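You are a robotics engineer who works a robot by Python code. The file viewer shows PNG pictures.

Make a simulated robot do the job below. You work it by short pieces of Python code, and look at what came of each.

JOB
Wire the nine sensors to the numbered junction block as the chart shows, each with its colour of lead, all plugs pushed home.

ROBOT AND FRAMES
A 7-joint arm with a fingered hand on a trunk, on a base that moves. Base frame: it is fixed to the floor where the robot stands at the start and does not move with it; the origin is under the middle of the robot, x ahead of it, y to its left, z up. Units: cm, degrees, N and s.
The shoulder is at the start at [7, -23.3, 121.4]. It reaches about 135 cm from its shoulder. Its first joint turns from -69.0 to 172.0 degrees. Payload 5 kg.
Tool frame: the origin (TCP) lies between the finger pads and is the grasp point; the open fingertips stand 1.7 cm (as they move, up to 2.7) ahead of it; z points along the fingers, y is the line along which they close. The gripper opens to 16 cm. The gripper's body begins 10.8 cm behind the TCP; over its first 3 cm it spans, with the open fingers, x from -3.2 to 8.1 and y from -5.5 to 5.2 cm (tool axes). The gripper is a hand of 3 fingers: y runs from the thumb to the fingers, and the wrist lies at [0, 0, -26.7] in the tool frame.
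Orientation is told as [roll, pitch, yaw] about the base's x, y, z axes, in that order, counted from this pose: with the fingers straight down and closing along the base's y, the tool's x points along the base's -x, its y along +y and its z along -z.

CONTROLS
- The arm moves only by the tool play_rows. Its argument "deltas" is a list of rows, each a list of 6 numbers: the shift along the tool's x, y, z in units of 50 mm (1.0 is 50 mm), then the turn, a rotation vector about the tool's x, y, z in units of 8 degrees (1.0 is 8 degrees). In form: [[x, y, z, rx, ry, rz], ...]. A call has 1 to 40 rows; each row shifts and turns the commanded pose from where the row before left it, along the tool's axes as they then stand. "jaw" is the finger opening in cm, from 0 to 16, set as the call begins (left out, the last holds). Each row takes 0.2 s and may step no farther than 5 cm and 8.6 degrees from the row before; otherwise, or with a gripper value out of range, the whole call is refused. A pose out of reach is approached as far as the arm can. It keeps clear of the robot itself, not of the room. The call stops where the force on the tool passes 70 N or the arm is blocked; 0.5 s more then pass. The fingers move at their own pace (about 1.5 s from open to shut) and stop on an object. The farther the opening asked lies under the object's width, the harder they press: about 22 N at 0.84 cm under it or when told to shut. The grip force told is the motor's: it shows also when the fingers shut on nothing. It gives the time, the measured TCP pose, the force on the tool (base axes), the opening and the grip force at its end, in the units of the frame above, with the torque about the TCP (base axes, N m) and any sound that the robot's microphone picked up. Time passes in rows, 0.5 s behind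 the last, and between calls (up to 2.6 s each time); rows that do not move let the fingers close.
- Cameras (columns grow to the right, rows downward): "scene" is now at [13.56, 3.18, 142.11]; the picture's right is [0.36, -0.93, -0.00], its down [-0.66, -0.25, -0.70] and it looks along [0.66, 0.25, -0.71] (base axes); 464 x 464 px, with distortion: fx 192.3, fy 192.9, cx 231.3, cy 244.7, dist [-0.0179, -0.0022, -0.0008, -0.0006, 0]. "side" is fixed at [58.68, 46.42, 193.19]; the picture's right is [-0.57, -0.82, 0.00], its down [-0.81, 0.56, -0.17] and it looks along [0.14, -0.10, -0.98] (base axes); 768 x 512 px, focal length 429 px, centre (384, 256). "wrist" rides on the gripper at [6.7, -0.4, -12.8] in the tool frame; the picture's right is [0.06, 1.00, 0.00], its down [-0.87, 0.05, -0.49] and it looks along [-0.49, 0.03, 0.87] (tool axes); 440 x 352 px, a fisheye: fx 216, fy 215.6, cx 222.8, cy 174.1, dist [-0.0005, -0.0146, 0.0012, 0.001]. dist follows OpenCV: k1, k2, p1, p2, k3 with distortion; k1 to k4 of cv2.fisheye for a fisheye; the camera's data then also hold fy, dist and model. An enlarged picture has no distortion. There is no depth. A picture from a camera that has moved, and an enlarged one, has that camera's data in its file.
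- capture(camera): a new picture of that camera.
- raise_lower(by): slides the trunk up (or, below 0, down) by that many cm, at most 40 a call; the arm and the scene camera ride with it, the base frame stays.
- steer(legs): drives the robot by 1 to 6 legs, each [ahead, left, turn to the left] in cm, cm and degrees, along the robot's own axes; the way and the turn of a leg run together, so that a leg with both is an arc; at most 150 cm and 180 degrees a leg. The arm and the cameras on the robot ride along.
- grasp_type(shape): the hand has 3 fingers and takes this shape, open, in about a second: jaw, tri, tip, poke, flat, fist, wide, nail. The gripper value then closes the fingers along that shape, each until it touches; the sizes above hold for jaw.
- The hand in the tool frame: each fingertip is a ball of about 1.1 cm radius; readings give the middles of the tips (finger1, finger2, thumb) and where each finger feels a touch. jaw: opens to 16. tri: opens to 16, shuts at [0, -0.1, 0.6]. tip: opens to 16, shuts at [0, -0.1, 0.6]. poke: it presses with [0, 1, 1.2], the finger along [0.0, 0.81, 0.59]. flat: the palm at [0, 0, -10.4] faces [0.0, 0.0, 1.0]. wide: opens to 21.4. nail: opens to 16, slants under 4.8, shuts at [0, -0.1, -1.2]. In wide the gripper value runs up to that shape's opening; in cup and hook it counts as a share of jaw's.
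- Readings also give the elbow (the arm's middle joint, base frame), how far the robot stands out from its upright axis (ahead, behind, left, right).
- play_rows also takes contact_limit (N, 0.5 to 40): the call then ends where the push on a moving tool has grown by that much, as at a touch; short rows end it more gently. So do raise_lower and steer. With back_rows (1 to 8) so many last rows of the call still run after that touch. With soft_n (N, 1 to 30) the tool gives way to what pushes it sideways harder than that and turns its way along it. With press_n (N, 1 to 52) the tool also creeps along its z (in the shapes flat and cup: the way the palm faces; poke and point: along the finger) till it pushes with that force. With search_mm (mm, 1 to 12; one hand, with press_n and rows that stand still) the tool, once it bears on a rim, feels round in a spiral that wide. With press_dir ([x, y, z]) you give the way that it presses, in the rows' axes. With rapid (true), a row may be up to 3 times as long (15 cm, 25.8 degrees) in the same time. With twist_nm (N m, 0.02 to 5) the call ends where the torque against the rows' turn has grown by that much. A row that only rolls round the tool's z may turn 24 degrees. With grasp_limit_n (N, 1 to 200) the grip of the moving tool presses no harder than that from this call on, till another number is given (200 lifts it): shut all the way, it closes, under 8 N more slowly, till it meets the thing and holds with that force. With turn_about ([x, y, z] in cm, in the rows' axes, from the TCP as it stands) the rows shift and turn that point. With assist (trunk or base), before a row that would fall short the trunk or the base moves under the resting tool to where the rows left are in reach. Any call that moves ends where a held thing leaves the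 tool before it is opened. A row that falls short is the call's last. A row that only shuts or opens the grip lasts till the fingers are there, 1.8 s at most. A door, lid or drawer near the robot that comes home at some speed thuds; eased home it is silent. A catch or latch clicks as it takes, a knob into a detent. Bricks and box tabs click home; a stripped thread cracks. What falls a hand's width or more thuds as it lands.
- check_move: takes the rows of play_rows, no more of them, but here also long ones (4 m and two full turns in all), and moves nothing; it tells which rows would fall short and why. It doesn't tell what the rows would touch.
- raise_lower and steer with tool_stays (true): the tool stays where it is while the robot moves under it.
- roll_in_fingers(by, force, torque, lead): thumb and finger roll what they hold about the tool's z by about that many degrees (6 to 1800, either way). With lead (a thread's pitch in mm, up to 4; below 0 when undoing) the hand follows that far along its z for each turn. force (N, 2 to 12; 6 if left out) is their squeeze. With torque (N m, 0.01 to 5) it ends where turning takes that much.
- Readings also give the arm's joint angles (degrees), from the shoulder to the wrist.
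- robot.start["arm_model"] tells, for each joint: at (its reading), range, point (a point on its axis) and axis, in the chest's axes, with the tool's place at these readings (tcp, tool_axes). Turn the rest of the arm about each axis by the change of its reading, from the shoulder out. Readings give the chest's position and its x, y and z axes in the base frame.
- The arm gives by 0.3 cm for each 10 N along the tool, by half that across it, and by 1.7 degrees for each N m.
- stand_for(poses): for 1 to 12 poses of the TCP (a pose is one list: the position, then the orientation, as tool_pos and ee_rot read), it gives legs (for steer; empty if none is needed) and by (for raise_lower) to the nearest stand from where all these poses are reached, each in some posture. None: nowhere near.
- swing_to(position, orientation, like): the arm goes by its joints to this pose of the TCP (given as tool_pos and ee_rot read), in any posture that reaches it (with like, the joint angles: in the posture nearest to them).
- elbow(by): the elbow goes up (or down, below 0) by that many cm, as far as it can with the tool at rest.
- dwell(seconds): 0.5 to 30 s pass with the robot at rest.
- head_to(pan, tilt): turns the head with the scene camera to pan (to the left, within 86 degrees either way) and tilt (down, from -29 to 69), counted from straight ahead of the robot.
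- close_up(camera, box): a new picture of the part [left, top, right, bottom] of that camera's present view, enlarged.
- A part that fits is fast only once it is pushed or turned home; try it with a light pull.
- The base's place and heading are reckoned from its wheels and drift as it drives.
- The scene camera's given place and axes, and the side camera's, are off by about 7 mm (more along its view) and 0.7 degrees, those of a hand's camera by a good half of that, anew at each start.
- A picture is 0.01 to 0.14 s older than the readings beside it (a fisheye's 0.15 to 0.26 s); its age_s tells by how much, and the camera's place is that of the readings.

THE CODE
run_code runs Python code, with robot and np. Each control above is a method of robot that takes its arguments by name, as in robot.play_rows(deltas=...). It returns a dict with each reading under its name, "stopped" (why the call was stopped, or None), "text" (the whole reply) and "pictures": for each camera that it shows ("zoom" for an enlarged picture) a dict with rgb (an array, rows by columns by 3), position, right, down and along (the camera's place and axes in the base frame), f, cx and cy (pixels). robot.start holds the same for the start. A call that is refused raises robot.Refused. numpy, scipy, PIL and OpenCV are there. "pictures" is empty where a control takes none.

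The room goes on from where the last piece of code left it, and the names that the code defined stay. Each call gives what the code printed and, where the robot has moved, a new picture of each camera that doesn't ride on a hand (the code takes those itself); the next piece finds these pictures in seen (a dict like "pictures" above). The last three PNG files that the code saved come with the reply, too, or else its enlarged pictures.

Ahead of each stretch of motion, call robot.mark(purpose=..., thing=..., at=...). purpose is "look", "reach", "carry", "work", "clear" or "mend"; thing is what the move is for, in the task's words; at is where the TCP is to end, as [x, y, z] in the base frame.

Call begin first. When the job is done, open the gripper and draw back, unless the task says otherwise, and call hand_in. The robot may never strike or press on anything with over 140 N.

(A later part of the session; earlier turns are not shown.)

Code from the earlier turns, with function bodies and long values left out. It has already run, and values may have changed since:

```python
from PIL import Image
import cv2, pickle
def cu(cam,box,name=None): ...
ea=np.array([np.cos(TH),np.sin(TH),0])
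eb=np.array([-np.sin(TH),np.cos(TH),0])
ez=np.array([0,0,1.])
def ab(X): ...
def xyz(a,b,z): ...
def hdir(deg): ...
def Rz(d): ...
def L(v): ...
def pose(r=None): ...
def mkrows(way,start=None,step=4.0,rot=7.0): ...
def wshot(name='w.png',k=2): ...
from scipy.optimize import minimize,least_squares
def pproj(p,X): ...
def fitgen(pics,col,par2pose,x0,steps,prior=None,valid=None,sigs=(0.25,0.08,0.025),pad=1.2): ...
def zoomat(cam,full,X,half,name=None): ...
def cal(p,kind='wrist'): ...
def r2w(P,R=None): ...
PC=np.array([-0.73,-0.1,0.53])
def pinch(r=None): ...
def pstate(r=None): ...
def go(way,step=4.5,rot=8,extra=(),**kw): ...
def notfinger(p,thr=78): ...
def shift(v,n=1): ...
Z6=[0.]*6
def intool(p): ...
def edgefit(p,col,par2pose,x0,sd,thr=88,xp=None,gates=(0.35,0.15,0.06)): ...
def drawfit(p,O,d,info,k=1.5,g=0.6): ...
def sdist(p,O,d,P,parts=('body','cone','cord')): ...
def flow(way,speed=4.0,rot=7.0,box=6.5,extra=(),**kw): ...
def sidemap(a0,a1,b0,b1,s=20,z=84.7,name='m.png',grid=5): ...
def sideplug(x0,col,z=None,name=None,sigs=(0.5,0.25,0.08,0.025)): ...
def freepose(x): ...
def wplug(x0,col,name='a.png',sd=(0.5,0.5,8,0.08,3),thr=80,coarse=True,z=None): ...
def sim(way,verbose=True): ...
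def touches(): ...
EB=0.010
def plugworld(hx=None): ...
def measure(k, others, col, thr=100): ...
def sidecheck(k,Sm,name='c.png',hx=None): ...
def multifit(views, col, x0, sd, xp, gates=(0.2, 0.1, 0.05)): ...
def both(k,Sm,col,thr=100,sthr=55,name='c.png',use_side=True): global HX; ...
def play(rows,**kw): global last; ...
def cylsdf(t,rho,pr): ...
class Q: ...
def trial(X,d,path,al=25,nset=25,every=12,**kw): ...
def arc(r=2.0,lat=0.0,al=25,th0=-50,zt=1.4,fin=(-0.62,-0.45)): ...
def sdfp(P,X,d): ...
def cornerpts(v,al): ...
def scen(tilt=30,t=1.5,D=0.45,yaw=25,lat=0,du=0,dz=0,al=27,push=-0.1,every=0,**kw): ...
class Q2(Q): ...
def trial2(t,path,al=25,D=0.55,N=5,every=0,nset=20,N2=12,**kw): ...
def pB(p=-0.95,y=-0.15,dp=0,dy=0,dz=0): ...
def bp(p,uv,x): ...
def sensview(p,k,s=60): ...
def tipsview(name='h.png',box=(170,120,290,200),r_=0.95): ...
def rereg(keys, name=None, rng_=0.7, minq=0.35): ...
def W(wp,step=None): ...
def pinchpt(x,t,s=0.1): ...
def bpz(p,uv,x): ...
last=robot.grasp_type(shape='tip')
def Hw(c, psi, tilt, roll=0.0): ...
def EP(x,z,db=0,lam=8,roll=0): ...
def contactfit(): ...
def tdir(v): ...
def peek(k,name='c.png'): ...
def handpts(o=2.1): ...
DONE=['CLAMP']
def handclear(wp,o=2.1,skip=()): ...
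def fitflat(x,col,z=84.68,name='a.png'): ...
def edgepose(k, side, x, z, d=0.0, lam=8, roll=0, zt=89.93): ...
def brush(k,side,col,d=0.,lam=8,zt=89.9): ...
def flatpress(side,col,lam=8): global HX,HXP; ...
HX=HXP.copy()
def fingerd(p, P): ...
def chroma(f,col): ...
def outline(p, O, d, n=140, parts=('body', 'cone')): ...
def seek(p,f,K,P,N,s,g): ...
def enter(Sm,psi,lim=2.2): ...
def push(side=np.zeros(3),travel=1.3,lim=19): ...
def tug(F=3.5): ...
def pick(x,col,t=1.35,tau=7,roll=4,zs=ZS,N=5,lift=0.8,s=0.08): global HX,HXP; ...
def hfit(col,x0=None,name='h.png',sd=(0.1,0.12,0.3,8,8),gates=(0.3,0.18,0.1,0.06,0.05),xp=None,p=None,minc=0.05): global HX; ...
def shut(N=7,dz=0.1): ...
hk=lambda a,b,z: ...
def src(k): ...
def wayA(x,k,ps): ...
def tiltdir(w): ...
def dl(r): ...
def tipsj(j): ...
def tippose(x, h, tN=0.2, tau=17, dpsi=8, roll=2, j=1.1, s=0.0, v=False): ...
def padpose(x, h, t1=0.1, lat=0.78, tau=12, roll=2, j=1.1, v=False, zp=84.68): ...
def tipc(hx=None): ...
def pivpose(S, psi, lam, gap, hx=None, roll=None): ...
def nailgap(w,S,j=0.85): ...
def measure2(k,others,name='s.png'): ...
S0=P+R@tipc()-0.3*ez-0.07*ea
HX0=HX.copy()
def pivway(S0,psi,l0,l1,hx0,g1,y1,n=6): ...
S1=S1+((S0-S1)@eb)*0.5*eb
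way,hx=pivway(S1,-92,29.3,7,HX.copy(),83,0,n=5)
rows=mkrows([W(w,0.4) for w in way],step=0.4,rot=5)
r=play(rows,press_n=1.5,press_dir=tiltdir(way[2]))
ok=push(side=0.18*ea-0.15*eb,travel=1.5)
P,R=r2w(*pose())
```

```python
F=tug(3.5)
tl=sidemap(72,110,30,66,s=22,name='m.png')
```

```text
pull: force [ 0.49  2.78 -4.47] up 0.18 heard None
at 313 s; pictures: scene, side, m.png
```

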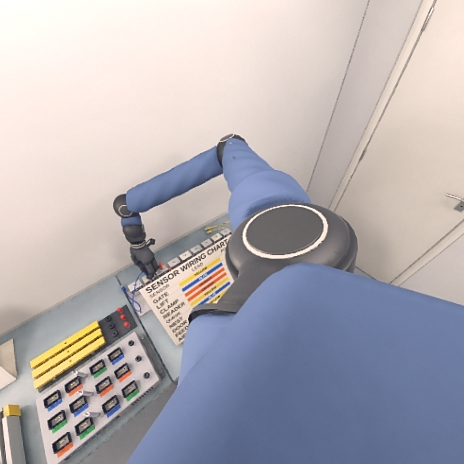

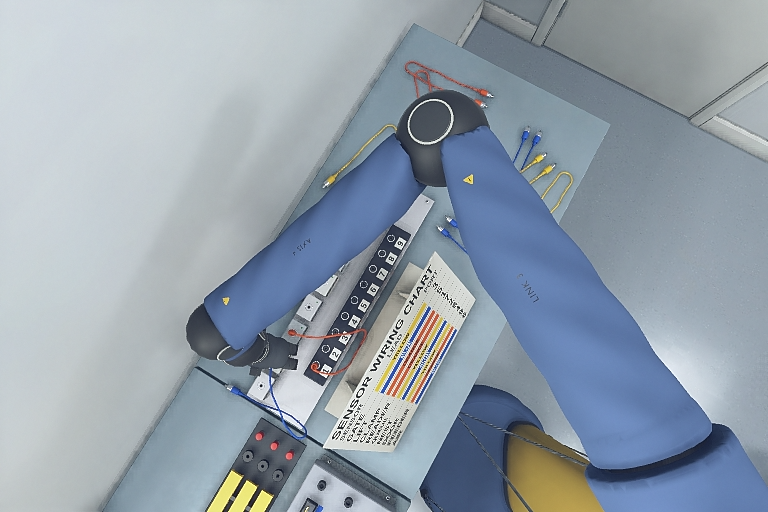

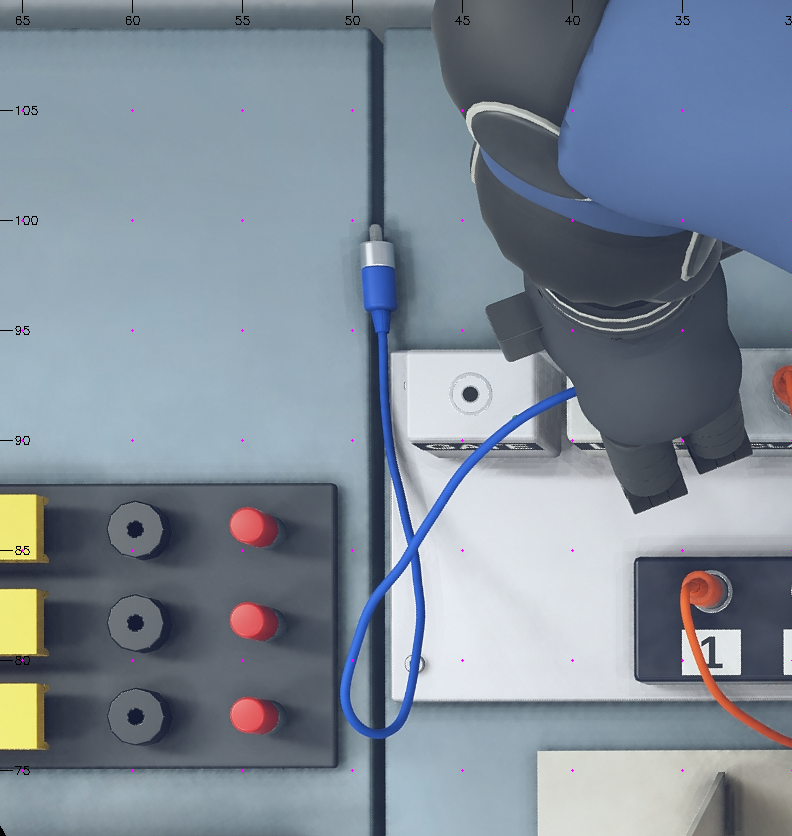

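```python
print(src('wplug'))
DONE.append('LIFT')
x2=sideplug(np.array([98.95,48.9,3.]),'b',z=84.62)
kwp=dict(t1=0.05,lat=0.86,tau=11)
c,_=pinch();c=ab(c)
w0=padpose(x2,2.2,zp=84.6,**kwp)
way=[Hw((c[0],c[1]-0.8,c[2]+4.5),-92,-5,0),Hw((c[0]+1.5,c[1]-0.5,c[2]+7.5),-85,0,0),Hw((98,44,96),-40,8,0),padpose(x2,5,zp=84.6,**kwp),w0]
print(sim(way),handclear(padpose(x2,0,zp=84.6,**kwp),1.1))
```

```text
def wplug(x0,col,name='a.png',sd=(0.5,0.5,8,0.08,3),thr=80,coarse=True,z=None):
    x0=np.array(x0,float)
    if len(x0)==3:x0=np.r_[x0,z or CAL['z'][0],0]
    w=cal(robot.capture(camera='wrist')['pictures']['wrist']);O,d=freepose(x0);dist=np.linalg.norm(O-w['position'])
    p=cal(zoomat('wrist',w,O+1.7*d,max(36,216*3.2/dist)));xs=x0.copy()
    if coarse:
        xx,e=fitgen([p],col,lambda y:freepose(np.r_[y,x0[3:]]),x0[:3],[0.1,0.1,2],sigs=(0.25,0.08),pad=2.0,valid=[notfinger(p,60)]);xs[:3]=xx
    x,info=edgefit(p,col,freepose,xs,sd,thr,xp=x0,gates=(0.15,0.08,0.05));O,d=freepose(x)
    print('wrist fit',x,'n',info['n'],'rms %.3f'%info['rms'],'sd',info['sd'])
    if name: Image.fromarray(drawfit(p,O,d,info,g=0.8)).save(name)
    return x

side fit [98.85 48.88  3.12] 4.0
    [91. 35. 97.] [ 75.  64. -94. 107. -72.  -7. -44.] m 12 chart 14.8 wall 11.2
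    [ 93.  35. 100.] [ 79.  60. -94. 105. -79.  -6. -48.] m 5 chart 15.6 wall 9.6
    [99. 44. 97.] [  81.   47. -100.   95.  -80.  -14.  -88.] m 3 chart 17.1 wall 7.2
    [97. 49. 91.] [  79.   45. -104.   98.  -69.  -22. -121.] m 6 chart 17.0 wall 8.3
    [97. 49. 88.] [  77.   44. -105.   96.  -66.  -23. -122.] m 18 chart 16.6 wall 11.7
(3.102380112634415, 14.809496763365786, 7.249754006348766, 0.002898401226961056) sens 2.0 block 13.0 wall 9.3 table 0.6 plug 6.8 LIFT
at 313 s; pictures: 812_zoom.png
```

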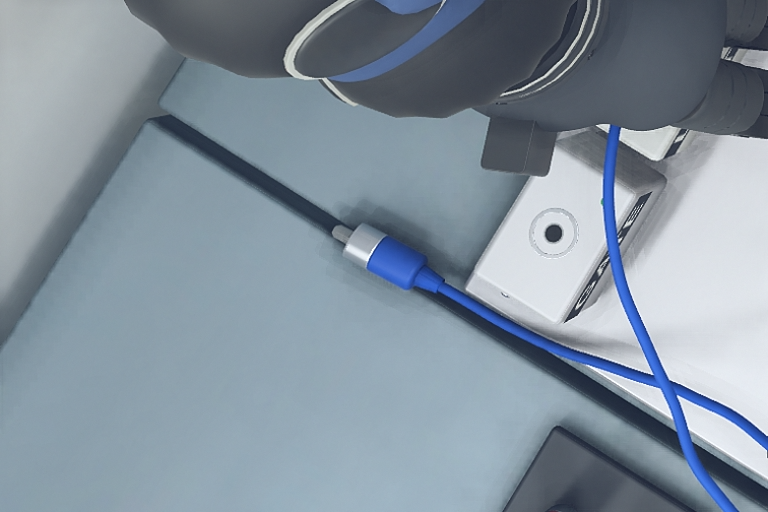

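```python
def fit2(x0,col,z=84.68,name='a.png',thr=60,sdz=0.003):
    x0=np.r_[np.array(x0,float)[:3],z,0];w=cal(robot.capture(camera='wrist')['pictures']['wrist']);O,d=freepose(x0);dist=np.linalg.norm(O-w['position'])
    p=cal(zoomat('wrist',w,O+1.7*d,max(36,216*3.2/dist)));sd=(0.7,0.7,10,sdz,0.3)
    xx,e=fitgen([p],col,lambda y:freepose(np.r_[y,x0[3:]]),x0[:3],[0.1,0.1,2],sigs=(0.25,0.08),pad=2.0,valid=[notfinger(p,60)]);res=[]
    for s in (xx,x0[:3],(xx+x0[:3])/2,xx+[0,0,6],xx-[0,0,6]):
        try:
            x,info=edgefit(p,col,freepose,np.r_[s,x0[3:]],sd,thr,xp=x0,gates=(0.25,0.15,0.08,0.05));res.append((info['n']*np.exp(-(info['rms']/0.03)**2),x,info))
        except Exception as e: pass
    q,x,info=max(res,key=lambda t:t[0]);O,d=freepose(x);print('wrist fit',x,'n',info['n'],'rms %.3f'%info['rms'])
    if name: Image.fromarray(drawfit(p,O,d,info,g=0.8)).save(name)
    return x[:3]
way=[Hw((c[0],c[1]-0.8,c[2]+4.5),-92,-7,0),Hw((c[0]+1.5,c[1]-0.5,c[2]+7),-85,-7,0),Hw((98,44,95.5),-40,2,0),padpose(x2,5,zp=84.6,**kwp),w0]
robot.mark(purpose='clear',thing='blue plug in LIFT',at=L(W(way[1])[0]))
r=play([Z6]*2,jaw=1.6,grasp_limit_n=5);print(r['opening'],r['ft_force'],r.get('touch'))
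robot.mark(purpose='reach',thing='blue plug for port 5',at=L(W(padpose(x2,0,zp=84.6,**kwp))[0]))
flow([W(way[0],2),W(way[1],3),W(way[2]),W(way[3]),W(way[4],2)],box=2.5)
xb=fit2(x2,'b',z=84.6);wshot()
```

```text
1.57 [-0.1, 0.8, -0.1] None
rows 20
t 319.2 stopped: None
  tool_pos [67.33, 84.24, 88.36] | ee_rot [5.4, 9.6, -134.2] | ft_force [0.3, -0.1, 0.1] | torque [0.0, 0.01, 0.03] | opening 1.6 | grip_force 0.1 | fingertips [[1.54, 1.85, 0.55], [-1.51, 1.8, 0.58], [0.01, -2.01, 0.46]] | joint angles [81.9, 43.3, -112.3, 97.2, -62.8, -20.5, -120.1] | elbow [72.81, 46.75, 144.13]
  * joints allow a turn about the tool's z of [300.0, -60.0]
   pinch ab [96.09 48.91 87.71] psi -3.6 tilt 11.0 roll -1.8 elbow ab [ 86.  13. 144.] chart 16.2 wall 12.1
wrist fit [98.87 48.9   4.27 84.6   0.2 ] n 269 rms 0.018
at 319 s; pictures: scene, side, a.png, w.png
```

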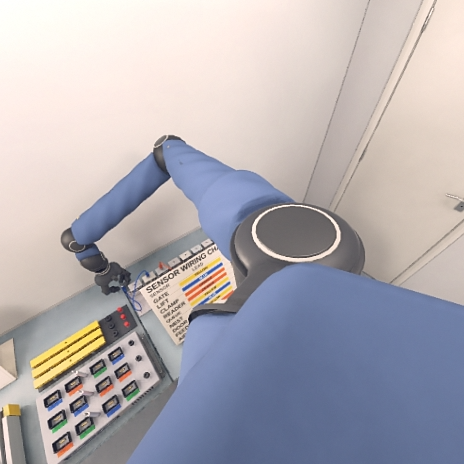

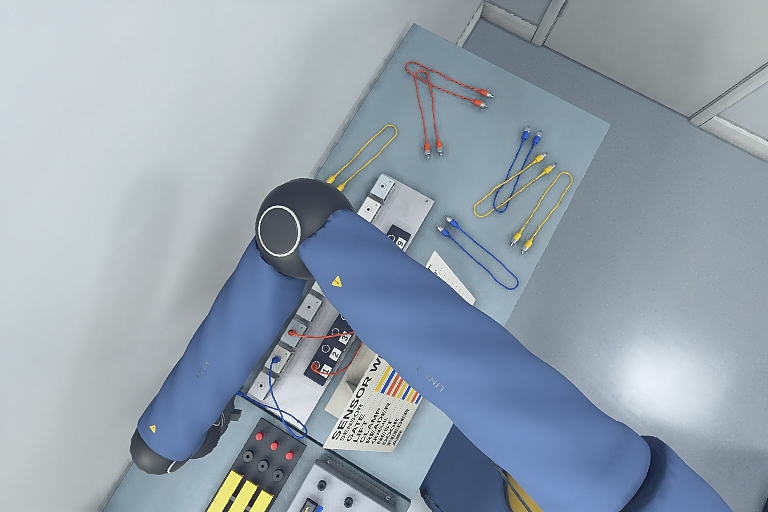

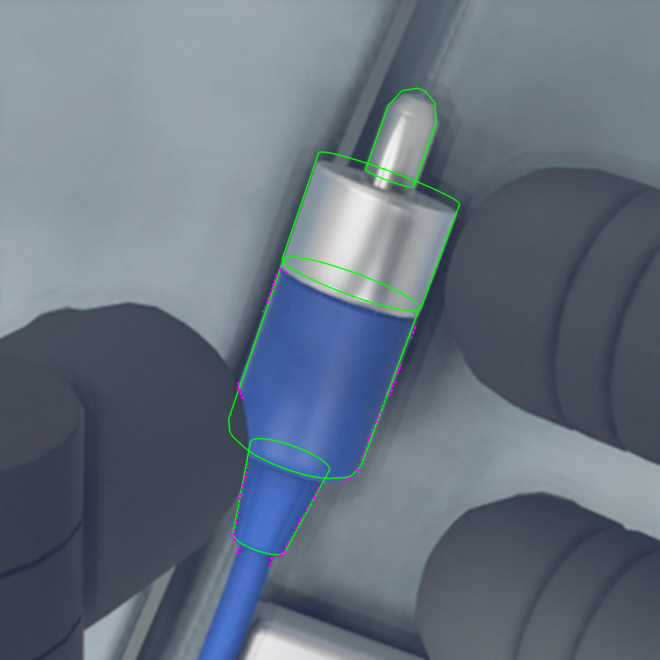

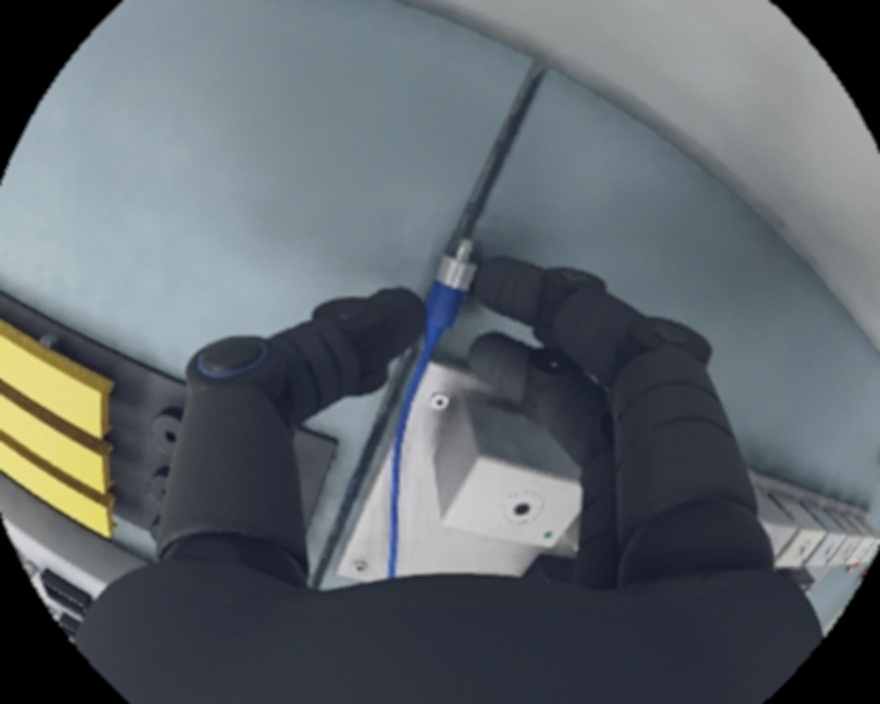

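```python
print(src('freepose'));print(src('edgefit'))
for z0,p0 in ((84.6,0),(84.6,6),(84.5,3)):
    x5=wplug([98.75,48.9,4,z0,p0],'b',thr=60,sd=(0.5,0.5,8,0.15,8),coarse=False)
```

```text
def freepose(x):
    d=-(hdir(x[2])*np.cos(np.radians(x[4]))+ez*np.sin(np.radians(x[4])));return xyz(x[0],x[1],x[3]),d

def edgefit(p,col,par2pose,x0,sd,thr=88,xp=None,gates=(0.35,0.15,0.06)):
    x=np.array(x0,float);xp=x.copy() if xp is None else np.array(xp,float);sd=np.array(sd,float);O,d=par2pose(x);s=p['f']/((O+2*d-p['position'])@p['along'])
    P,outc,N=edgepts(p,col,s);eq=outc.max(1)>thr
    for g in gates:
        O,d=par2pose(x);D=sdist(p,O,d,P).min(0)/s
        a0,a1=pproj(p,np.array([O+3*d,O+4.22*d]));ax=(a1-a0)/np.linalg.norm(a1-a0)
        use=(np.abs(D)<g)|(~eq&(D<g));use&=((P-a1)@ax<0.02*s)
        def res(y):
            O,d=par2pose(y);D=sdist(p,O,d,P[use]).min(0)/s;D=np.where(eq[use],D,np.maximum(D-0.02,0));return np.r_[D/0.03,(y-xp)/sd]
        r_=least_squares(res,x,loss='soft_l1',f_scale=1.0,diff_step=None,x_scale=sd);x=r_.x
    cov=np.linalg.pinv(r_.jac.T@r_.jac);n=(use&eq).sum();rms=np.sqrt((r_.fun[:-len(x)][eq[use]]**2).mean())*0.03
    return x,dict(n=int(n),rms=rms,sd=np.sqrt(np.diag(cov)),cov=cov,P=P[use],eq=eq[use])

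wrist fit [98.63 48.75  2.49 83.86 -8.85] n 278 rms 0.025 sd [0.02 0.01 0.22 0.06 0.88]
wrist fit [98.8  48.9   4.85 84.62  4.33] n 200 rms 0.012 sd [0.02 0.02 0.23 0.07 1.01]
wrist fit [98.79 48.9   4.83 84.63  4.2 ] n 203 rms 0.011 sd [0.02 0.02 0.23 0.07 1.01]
at 319 s; pictures: a.png
```

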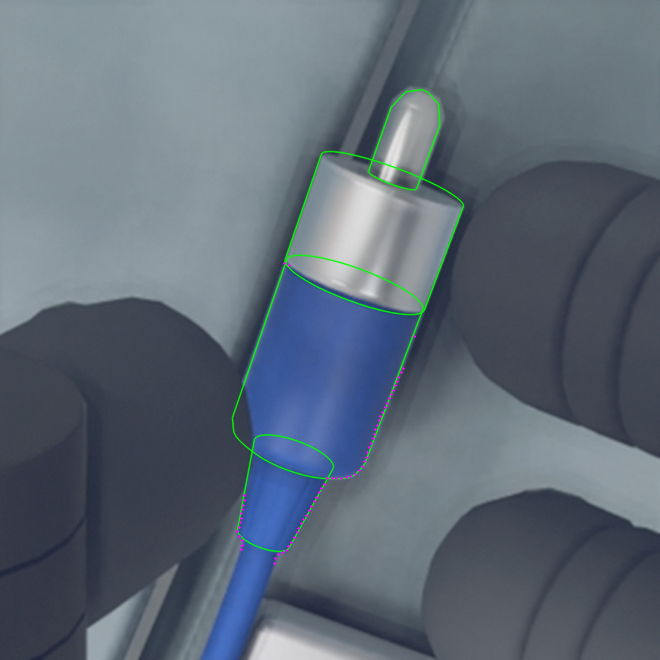

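```python
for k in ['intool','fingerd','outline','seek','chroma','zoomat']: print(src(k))
def lfit(x0,col,z=84.68,sd=(0.4,0.4,6,0.06,3),gates=(0.4,0.25,0.15,0.08,0.05),name='a.png',coarse=True,pitch=0.):
    # lying plug seen by the wrist camera: face a,b, heading, axis height at the face, pitch (pin up +)
    x0=np.r_[np.array(x0,float)[:3],z,pitch];w=cal(robot.capture(camera='wrist')['pictures']['wrist']);O,d=freepose(x0);dist=np.linalg.norm(O-w['position'])
    p0=zoomat('wrist',w,O+1.7*d,max(36,216*3.2/dist));pw=cal(p0);p=intool(p0);P_,R_=r2w(*pose());sd=np.array(sd,float)
    def tp(y): O,d=freepose(y);return R_.T@(O-P_),R_.T@d
    starts_=[x0]
    if coarse:
        xx,e=fitgen([pw],col,lambda y:freepose(np.r_[y,x0[3:]]),x0[:3],[0.1,0.1,2],sigs=(0.25,0.08),pad=2.0,valid=[notfinger(pw,60)]);starts_+=[np.r_[xx,x0[3:]],np.r_[(xx+x0[:3])/2,x0[3:]]]
    f=cv2.GaussianBlur(p['rgb'].astype(np.float32),(0,0),0.7);K=cv2.GaussianBlur(chroma(f,col),(0,0),1.0);out=[]
    for x in starts_:
        for g in gates:
            O,d=tp(x);P0,N,s=outline(p,O,d);P,con,outk=seek(p,f,K,P0,N,s,g);use=(con>0.05)&(fingerd(p,P)>0.03)&(fingerd(p,P0)>0.0)&(np.linalg.norm(P-P0,axis=1)<(g+0.02)*s)
            if use.sum()<15: break
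            def raw(y):
                O,d=tp(y);return sdist(p,O,d,P[use],('body','cone')).min(0)/s-EB-y[5]
            def res(y):
                e=raw(y)/0.03;return np.r_[e/(1+(e/(g/0.04))**2)**0.3,(y[:5]-x0)/sd,y[5]/0.008]
            r_=least_squares(res,np.r_[x,0],x_scale=np.r_[sd,0.01]);x=r_.x[:5]
        else:
            e=raw(r_.x);out.append((np.exp(-(e/0.025)**2).sum(),x,P[use],np.sqrt((e**2).mean())))
    q,x,Pu,rms=max(out,key=lambda t:t[0]);O,d=tp(x);print('lfit',x,'n',len(Pu),'q %.0f rms %.3f'%(q,rms))
    if name: Image.fromarray(drawfit(p,O,d,dict(P=Pu,eq=np.ones(len(Pu),bool)),g=0.8)).save(name)
    return x
x5=lfit(xb,'b',z=84.6)
```

```text
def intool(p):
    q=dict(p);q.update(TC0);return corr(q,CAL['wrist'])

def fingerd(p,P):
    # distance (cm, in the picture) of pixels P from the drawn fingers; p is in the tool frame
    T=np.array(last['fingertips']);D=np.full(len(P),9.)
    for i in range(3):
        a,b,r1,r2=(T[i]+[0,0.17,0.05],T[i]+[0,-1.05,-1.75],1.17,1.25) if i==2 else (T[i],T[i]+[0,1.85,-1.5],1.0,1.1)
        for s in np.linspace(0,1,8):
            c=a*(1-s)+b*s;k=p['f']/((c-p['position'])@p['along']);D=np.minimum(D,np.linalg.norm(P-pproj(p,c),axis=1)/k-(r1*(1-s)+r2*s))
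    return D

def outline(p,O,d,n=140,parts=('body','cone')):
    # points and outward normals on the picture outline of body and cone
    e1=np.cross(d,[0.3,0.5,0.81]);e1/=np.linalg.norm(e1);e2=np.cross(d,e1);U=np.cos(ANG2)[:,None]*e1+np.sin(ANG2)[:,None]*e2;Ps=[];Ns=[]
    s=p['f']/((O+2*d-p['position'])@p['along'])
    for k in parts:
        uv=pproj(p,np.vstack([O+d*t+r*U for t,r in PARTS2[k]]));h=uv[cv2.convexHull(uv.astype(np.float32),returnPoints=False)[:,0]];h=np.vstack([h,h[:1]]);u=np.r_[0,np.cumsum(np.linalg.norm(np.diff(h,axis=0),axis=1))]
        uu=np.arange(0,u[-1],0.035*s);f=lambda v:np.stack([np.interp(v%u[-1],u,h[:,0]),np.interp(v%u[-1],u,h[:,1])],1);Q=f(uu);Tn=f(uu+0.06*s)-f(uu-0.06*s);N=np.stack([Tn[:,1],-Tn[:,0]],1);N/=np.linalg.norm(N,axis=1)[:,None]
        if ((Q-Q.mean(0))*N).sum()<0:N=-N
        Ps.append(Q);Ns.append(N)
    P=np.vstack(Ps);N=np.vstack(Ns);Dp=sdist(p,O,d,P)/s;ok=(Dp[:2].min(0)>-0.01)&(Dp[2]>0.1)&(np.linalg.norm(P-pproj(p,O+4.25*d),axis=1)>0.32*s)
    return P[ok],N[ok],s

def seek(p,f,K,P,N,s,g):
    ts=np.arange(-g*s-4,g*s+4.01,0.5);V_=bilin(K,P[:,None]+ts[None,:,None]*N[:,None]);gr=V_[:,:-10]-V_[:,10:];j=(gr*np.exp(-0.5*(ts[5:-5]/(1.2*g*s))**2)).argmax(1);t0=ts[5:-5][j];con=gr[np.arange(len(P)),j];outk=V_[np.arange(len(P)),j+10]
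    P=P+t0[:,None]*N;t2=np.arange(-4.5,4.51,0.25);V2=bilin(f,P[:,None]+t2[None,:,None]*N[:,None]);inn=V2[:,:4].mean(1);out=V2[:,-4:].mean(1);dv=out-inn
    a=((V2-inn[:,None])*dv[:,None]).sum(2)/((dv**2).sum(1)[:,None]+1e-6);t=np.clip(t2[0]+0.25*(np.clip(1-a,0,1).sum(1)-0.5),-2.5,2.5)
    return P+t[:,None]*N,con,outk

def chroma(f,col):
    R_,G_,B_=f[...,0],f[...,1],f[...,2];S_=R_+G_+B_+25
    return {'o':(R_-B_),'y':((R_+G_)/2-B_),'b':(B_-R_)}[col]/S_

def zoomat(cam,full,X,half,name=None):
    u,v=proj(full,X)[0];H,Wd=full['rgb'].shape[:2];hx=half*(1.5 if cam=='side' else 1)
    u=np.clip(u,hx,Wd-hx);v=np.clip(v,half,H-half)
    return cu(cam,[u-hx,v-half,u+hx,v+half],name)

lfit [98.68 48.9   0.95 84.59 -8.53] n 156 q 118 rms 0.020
at 319 s; pictures: a.png
```

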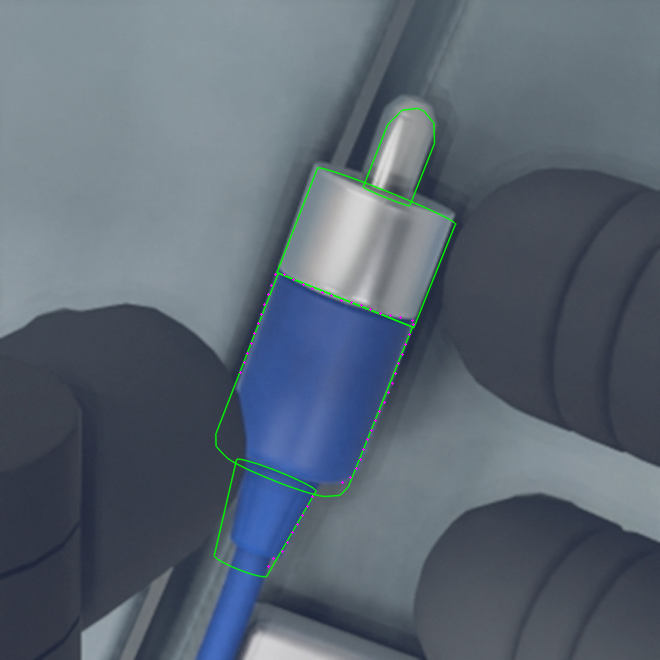

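```python
def bluedist(p,O,d,P):
    D=sdist(p,O,d,P,('body','cone','sleeve'));D0=D[:2].min(0)
    return np.maximum(D0,-D[2]) if (p['position']-(O+1.1*d))@d<0 else D0
def outline2(p,O,d):
    P,N,s=outline(p,O,d)
    if (p['position']-(O+1.1*d))@d>=0: return P,N,s
    k=sdist(p,O,d,P,('sleeve',))[0]/s>0.05;P,N=P[k],N[k]
    e1=np.cross(d,[0.3,0.5,0.81]);e1/=np.linalg.norm(e1);e2=np.cross(d,e1);an=np.linspace(0,6.283,130);U=np.cos(an)[:,None]*e1+np.sin(an)[:,None]*e2
    X=O+1.1*d+0.74*U;v=p['position']-X;vis=(v*U).sum(1)/np.linalg.norm(v,axis=1)>0.35;Q=pproj(p,X[vis]);n=pproj(p,X[vis]-0.1*d)-Q;n/=np.linalg.norm(n,axis=1)[:,None]
    return np.vstack([P,Q]),np.vstack([N,n]),s
def lfit(x0,col,z=84.68,sd=(0.4,0.4,6,0.06,1.5),gates=(0.4,0.25,0.15,0.08,0.05),name='a.png',coarse=True,pitch=0.):
    x0=np.r_[np.array(x0,float)[:3],z,pitch];w=cal(robot.capture(camera='wrist')['pictures']['wrist']);O,d=freepose(x0);dist=np.linalg.norm(O-w['position'])
    p0=zoomat('wrist',w,O+1.7*d,max(36,216*3.2/dist));pw=cal(p0);p=intool(p0);P_,R_=r2w(*pose());sd=np.array(sd,float)
    def tp(y): O,d=freepose(y);return R_.T@(O-P_),R_.T@d
    starts_=[(x0,gates),(x0,gates[2:])]
    if coarse:
        xx,e=fitgen([pw],col,lambda y:freepose(np.r_[y,x0[3:]]),x0[:3],[0.1,0.1,2],sigs=(0.25,0.08),pad=2.0,valid=[notfinger(pw,60)]);starts_+=[(np.r_[xx,x0[3:]],gates[1:]),(np.r_[(xx+x0[:3])/2,x0[3:]],gates)]
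    f=cv2.GaussianBlur(p['rgb'].astype(np.float32),(0,0),0.7);K=cv2.GaussianBlur(chroma(f,col),(0,0),1.0);out=[]
    for x,gs in starts_:
        for g in gs:
            O,d=tp(x);P0,N,s=outline2(p,O,d);P,con,outk=seek(p,f,K,P0,N,s,g);use=(con>0.05)&(fingerd(p,P)>0.03)&(fingerd(p,P0)>0.0)&(np.linalg.norm(P-P0,axis=1)<(g+0.02)*s)
            if use.sum()<15: break
            def raw(y): return bluedist(p,*tp(y),P[use])/s-EB-y[5]
            def res(y):
                e=raw(y)/0.03;return np.r_[e/(1+(e/(g/0.04))**2)**0.3,(y[:5]-x0)/sd,y[5]/0.008]
            r_=least_squares(res,np.r_[x,0],x_scale=np.r_[sd,0.01]);x=r_.x[:5]
        else:
            e=raw(r_.x);out.append((np.exp(-(e/0.025)**2).sum(),x,P[use],np.sqrt((e**2).mean())))
    q,x,Pu,rms=max(out,key=lambda t:t[0]);O,d=tp(x);print('lfit',x,'n',len(Pu),'q %.0f rms %.3f'%(q,rms))
    if name: Image.fromarray(drawfit(p,O,d,dict(P=Pu,eq=np.ones(len(Pu),bool)),g=0.8)).save(name)
    return x
x5=lfit(xb,'b',z=84.6)
```

```text
lfit [98.78 48.95  4.41 84.61  1.95] n 173 q 143 rms 0.012
at 319 s; pictures: a.png
```

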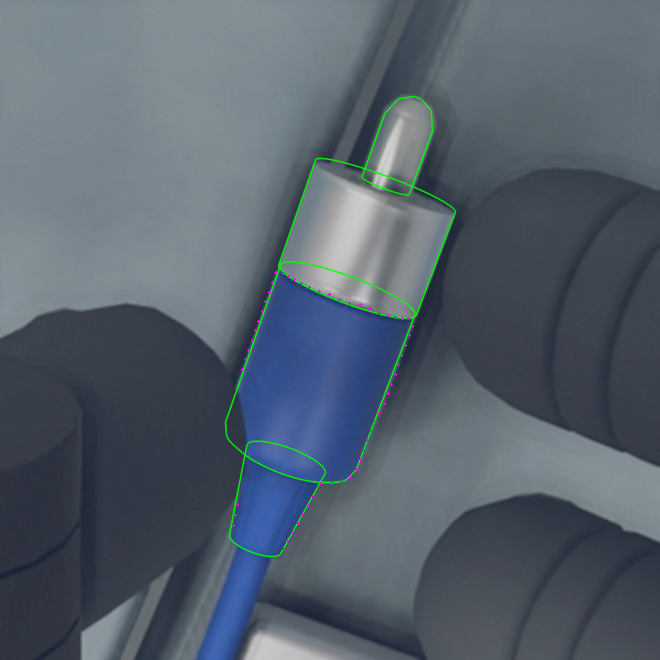

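```python
def land(x,zp=84.68,tau=11,t1=0.05,lat=0.86):
    kw=dict(t1=t1,lat=lat,tau=tau,zp=zp)
    go([W(padpose(x,0.9,**kw),0.7),W(padpose(x,0.35,**kw),0.35),W(padpose(x,-0.5,**kw),0.17)],rot=6,contact_limit=2.5,jaw=1.1);touches()
    w=padpose(x,0,**kw);e=pinch()[0]-(w[0]+w[1]@PC);print('   off target: fwd %.2f lat %.2f up %.2f'%(e@hdir(x[2]),e@hdir(x[2]-90),e[2]));return e
def tipup(x,col,D=1.0,pre=2,g0=31):
    r=play([Z6]*pre+shift(D*hdir(x[2]),max(2,int(round(D/0.13)))),press_n=3,press_dir=tdir(-ez));print('tip',r['stopped'],ab(np.array(r['ft_force'])),pstate());touches()
    return hfit(col,x0=np.array([-0.2,0.2,2.5,g0,-8.]),sd=(0.25,0.2,0.3,12,8))
xb=x5[:3].copy();e=land(xb,zp=84.6,tau=9.5)
if abs(e[2])<0.3: tipup(xb,'b')
else: hfit('b',x0=np.array([-0.9,0.2,2.7,10,-7.]),sd=(0.25,0.2,0.3,12,8))
```

```text
t 321.4 stopped: stopped in row 8: the force on the tool changed by as much as was asked; the commanded pose now lies on the row's line, as far along as the tool got
  tool_pos [67.5, 84.12, 86.31] | ee_rot [4.6, 8.2, -133.1] | ft_force [0.2, -0.2, 1.4] | torque [0.01, -0.06, 0.01] | opening 1.17 | grip_force 0.0 | fingertips [[1.47, 1.57, 0.59], [-1.47, 1.62, 0.67], [-0.02, -1.88, 0.53]] | joint angles [80.5, 43.1, -112.3, 94.9, -60.9, -19.0, -123.5] | elbow [72.41, 46.29, 142.88]
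  * touch [[1.5, 0.99, 1.3], None, None]
  * joints allow a turn about the tool's z of [300.0, -50.0]
  * stopped in row 8 the force on the tool changed by as much as was asked; the commanded pose now lies on the row's line, as far along as the tool got
   pinch ab [96.18 48.72 85.68] psi -2.4 tilt 9.4 roll -1.9 elbow ab [ 85.  13. 143.] chart 16.6 wall 11.5
   touch [array([98.75, 48.52, 85.32]), None, None] tips [array([98.82, 47.98, 86.06]), array([96.15, 46.85, 85.57]), array([96.19, 50.64, 85.64])]
   off target: fwd 0.05 lat 0.13 up 0.04
tip None [-0.92 -0.79  3.  ] pinch ab [97.16 48.82 85.37] psi -2.4 tilt 9.3 roll -2.1
   touch [None, None, array([96.77, 50.52, 83.99])] tips [array([99.79, 48.09, 85.75]), array([97.12, 46.95, 85.25]), array([97.24, 50.57, 85.36])]
hfit [-0.36  0.26  2.44 64.95 -1.56] tip [0.25 0.36 3.71] n 98 front 23 rms 0.013 bias -0.012 sd [0.01 0.01 0.04 3.62 1.59]
at 324 s; pictures: scene, side, h.png
```

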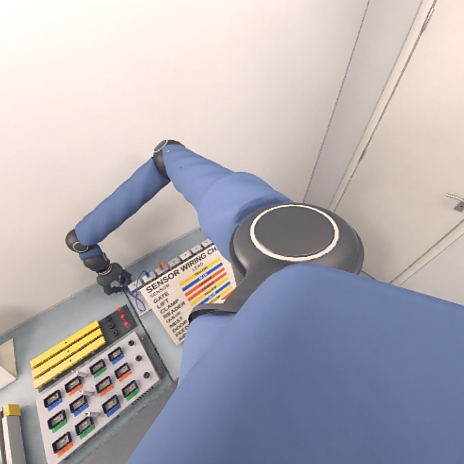

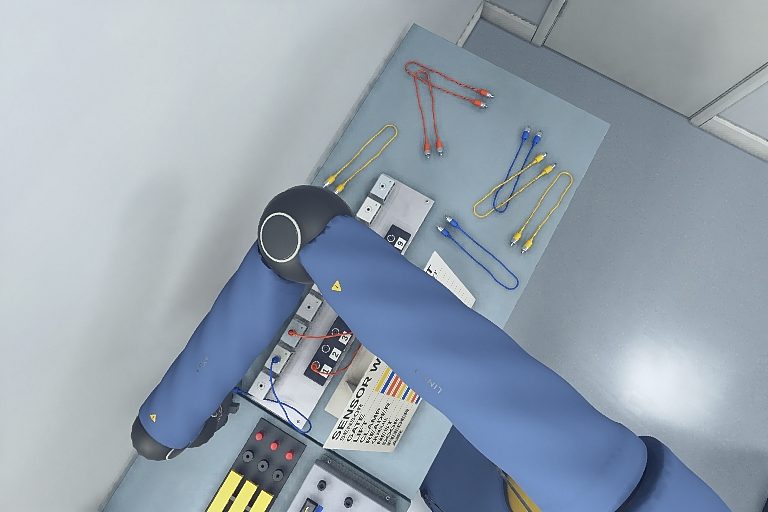

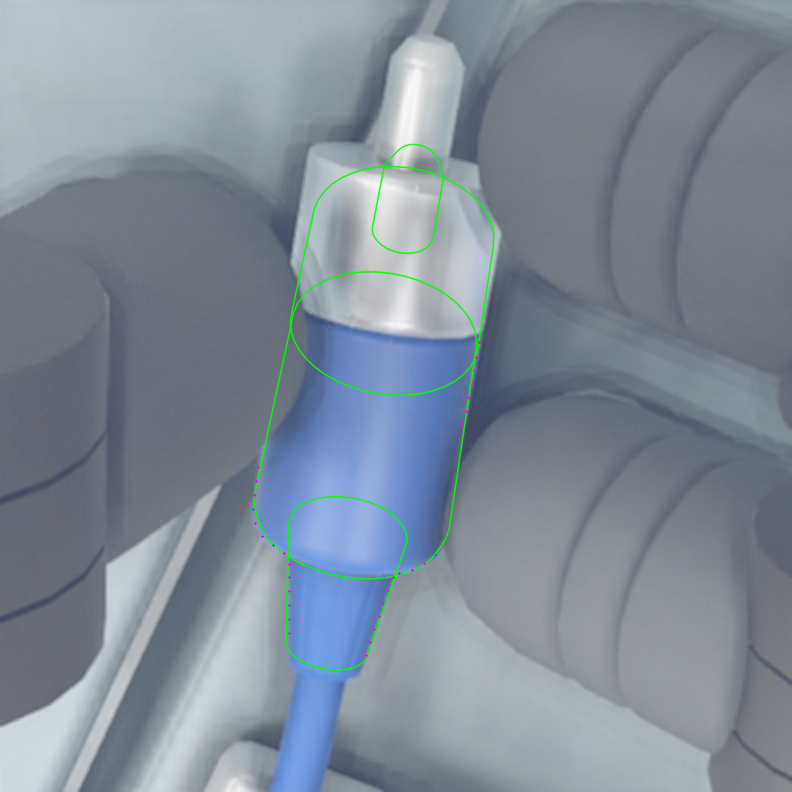

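```python
x5=lfit([99.1,49.2,10],'b',z=84.65,sd=(0.5,0.5,8,0.08,5))
P,R=r2w(*pose());F=xyz(x5[0],x5[1],x5[3])
for nm,q in zip(('f1','f2','th'),last['fingertips']): X=P+R@np.array(q)-F;print(nm,'t %.2f lat %.2f up %.2f'%(-X@hdir(x5[2]),X@hdir(x5[2]-90),X[2]))
```

```text
lfit [99.01 49.14 15.64 84.66 -2.79] n 140 q 124 rms 0.009
f1 t -0.46 lat 1.23 up 1.08
f2 t 2.41 lat 1.61 up 0.59
th t 1.32 lat -1.85 up 0.70
at 324 s; pictures: a.png
```

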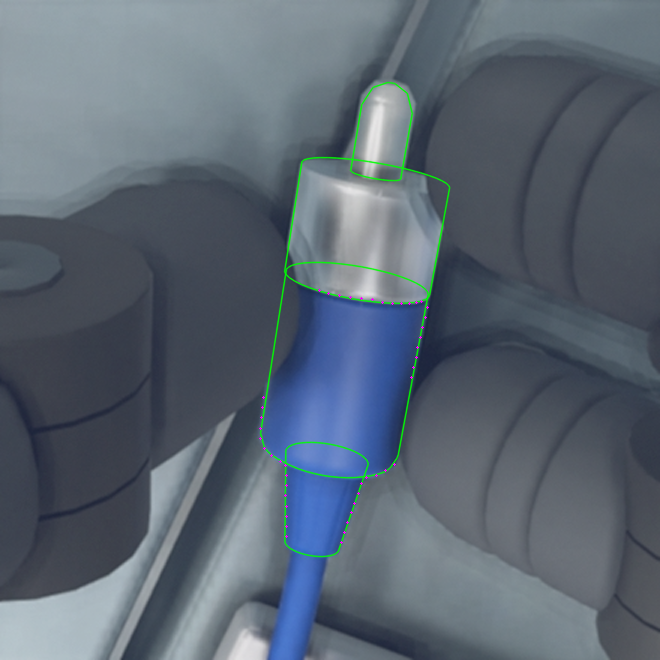

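```python
def land(x,zp=84.68,tau=8,t1=0.28,lat=0.78,pre=(),lim=3.5):
    kw=dict(t1=t1,lat=lat,tau=tau,zp=zp)
    go(list(pre)+[W(padpose(x,0.8,**kw),0.7),W(padpose(x,0.3,**kw),0.3),W(padpose(x,-0.7,**kw),0.17)],rot=6,contact_limit=lim,jaw=1.1);touches()
    return rel(x,zp)
def rel(x,zp=84.68):
    P,R=r2w(*pose());F=xyz(x[0],x[1],zp);o=[]
    for q in tipsj(1.1): X=P+R@q-F;o.append([-X@hdir(x[2]),X@hdir(x[2]-90),X[2]])
    o=np.array(o);print('   t/lat/up  f1',o[0],'f2',o[1],'th',o[2]);return o
xb=x5[:3].copy();P,R=r2w(*pose())
robot.mark(purpose='mend',thing='blue plug for port 5',at=L(W(padpose(xb,0))[0]))
o=land(xb,zp=84.64,pre=[W((P+1.3*ez,R),0.7)])
x6=lfit(xb,'b',z=84.62,sd=(0.3,0.3,6,0.08,4),coarse=False);rel(x6,x6[3])
```

```text
t 326.9 stopped: stopped in row 12: the force on the tool changed by as much as was asked; the commanded pose now lies on the row's line, as far along as the tool got
  tool_pos [67.71, 84.0, 86.32] | ee_rot [4.3, 7.3, -120.3] | ft_force [1.3, -1.6, 2.7] | torque [0.03, -0.09, 0.0] | opening 0.91 | grip_force 0.1 | fingertips [[1.55, 1.6, 0.72], [-1.47, 1.62, 0.67], [-0.02, -1.73, 0.54]] | joint angles [81.2, 44.0, -113.4, 95.3, -58.6, -17.3, -137.4] | elbow [72.52, 45.54, 143.51]
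  * touch [[1.52, 1.07, 1.39], None, None]
  * joints allow a turn about the tool's z of [320.0, -40.0]
  * stopped in row 12 the force on the tool changed by as much as was asked; the commanded pose now lies on the row's line, as far along as the tool got
   pinch ab [96.37 48.39 85.7 ] psi 10.4 tilt 8.4 roll -1.8 elbow ab [ 85.  12. 144.] chart 16.6 wall 11.3
   touch [array([98.99, 48.71, 85.22]), None, None] tips [array([99.21, 48.28, 85.92]), array([96.76, 46.55, 85.59]), array([96.04, 50.13, 85.65])]
   t/lat/up  f1 [0.11 0.9  1.42] f2 [2.91 1.9  1.02] th [ 2.58 -1.76  1.03]
lfit [99.18 49.15 18.2  84.63 -1.43] n 155 q 145 rms 0.007
   t/lat/up  f1 [0.31 0.85 1.42] f2 [3.15 1.73 1.02] th [ 2.66 -1.92  1.03]
at 327 s; pictures: scene, side, a.png
```

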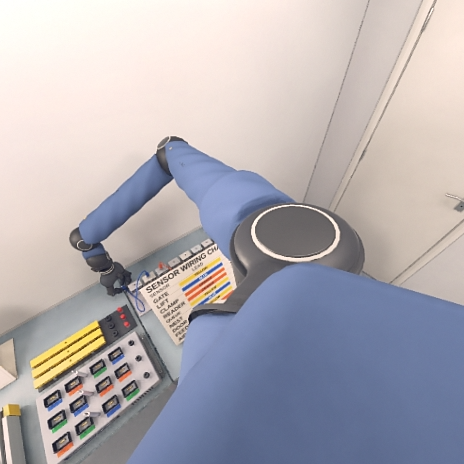

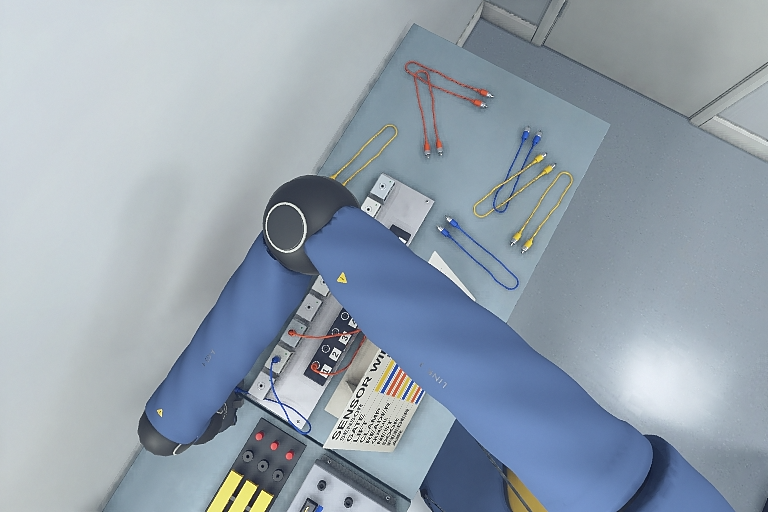

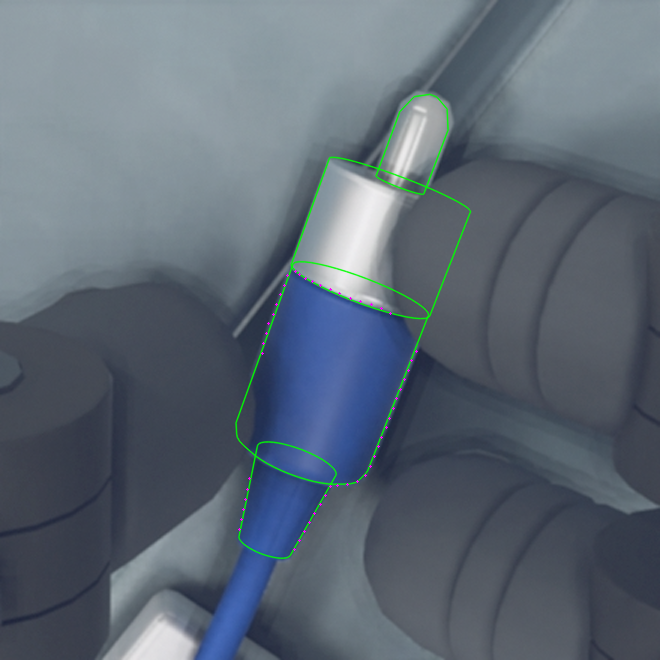

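```python
def relh(x): 
    return x
def tipup(x,col,D=0.6,pre=2,g0=22,F=5):
    r=play([Z6]*pre+shift(D*hdir(x[2]),max(2,int(round(D/0.13)))),press_n=F,press_dir=tdir(-ez));f=np.array(r['ft_force']);print('tip',r['stopped'],'F fwd %.1f lat %.1f up %.1f'%(f@hdir(x[2]),f@hdir(x[2]-90),f[2]),pstate());touches()
    tau=np.degrees(np.arccos(-pinch()[1][2,2]));best=None
    y=lfit(np.array(x[:3])+np.r_[0.3*np.cos(np.radians(x[2])),0.3*np.sin(np.radians(x[2])),2],col,z=84.62,sd=(0.4,0.4,8,0.07,10),coarse=False,pitch=-(g0-tau));o=rel(y,y[3])
    c=pinch()[0];O,d=freepose(y);v=c-O;t=v@d;u=v-t*d;print('   pitch %.1f t %.2f delta %.2f'%(-y[4],t,u[2]));return y
xb=x6[:3].copy();y=tipup(xb,'b')
```

```text
tip None F fwd 0.2 lat 2.6 up 4.3 pinch ab [96.87 48.58 85.57] psi 10.4 tilt 8.4 roll -1.7
   touch [array([99.17, 48.76, 85.24]), array([96.9 , 47.67, 85.51]), None] tips [array([99.71, 48.48, 85.93]), array([97.25, 46.75, 85.47]), array([96.53, 50.33, 85.52])]
lfit [ 99.32  49.3   22.68  84.61 -15.82] n 158 q 149 rms 0.007
   t/lat/up  f1 [0.02 0.92 1.32] f2 [2.93 1.57 0.93] th [ 2.15 -2.02  0.93]
   pitch 15.8 t 2.70 delta 0.22
at 329 s; pictures: scene, side, a.png
```

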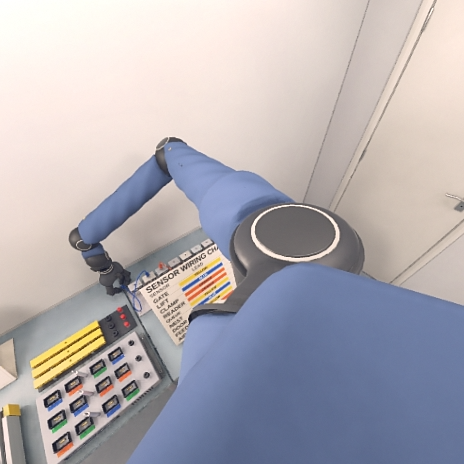

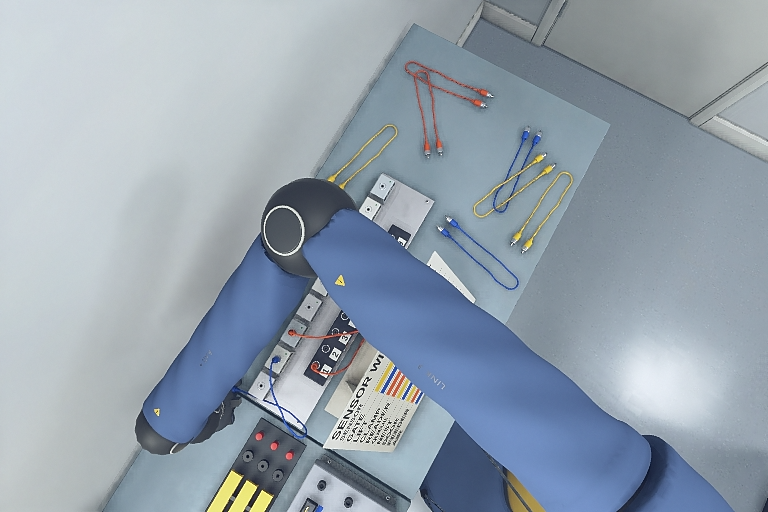

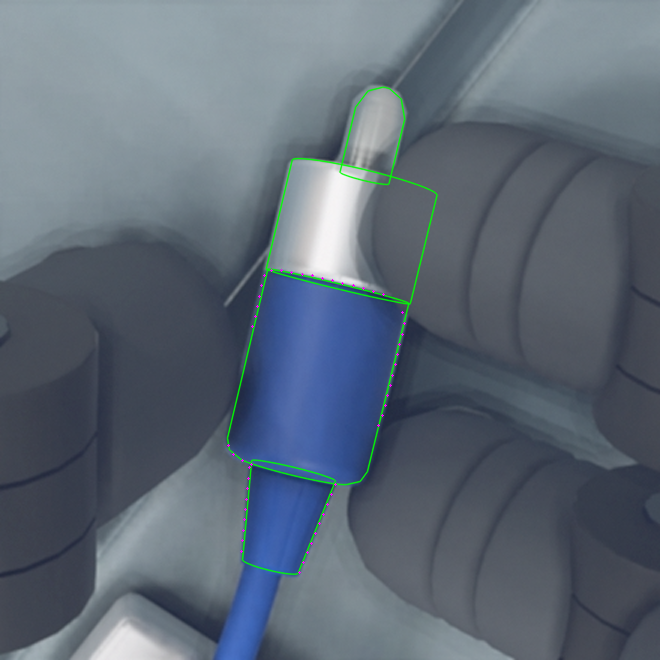

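```python
def tipmore(x,col,D=0.35,dpsi=0.,F=5,g0=32):
    P,R=r2w(*pose());c=P+R@tipsj(1.1)[0];Q=Rz(dpsi);n=max(2,int(round(D/0.12)))
    rows=mkrows([W((c+D*hdir(x[2])+Q@(P-c),Q@R),(D+0.04*abs(dpsi))/n)],rot=3)
    r=play(rows,press_n=F,press_dir=tdir(-ez));f=np.array(r['ft_force']);print('tip',r['stopped'],'F fwd %.1f lat %.1f up %.1f'%(f@hdir(x[2]),f@hdir(x[2]-90),f[2]),pstate());touches()
    tau=np.degrees(np.arccos(-pinch()[1][2,2]))
    y=lfit(np.array(x[:3])+np.r_[0.1*np.cos(np.radians(x[2])),0.1*np.sin(np.radians(x[2])),1],col,z=84.6,sd=(0.4,0.4,8,0.07,10),coarse=False,pitch=-(g0-tau));o=rel(y,y[3])
    c=pinch()[0];O,d=freepose(y);v=c-O;t=v@d;u=v-t*d;print('   pitch %.1f t %.2f delta %.2f'%(-y[4],t,u[2]));return y
y=tipmore(y,'b',0.35,4)
```

```text
tip None F fwd -0.0 lat 0.6 up 4.3 pinch ab [97.27 48.45 85.54] psi 14.3 tilt 8.5 roll -1.7
   touch [array([99.47, 48.79, 85.27]), None, array([96.29, 50.11, 84.01])] tips [array([100.11,  48.54,  85.9 ]), array([97.78, 46.64, 85.44]), array([96.82, 50.17, 85.49])]
lfit [ 99.46  49.24  24.77  84.57 -27.92] n 159 q 149 rms 0.008
   t/lat/up  f1 [-0.23  0.92  1.33] f2 [2.65 1.67 0.93] th [ 1.99 -1.95  0.93]
   pitch 27.9 t 2.50 delta -0.21
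at 330 s; pictures: scene, side, a.png
```

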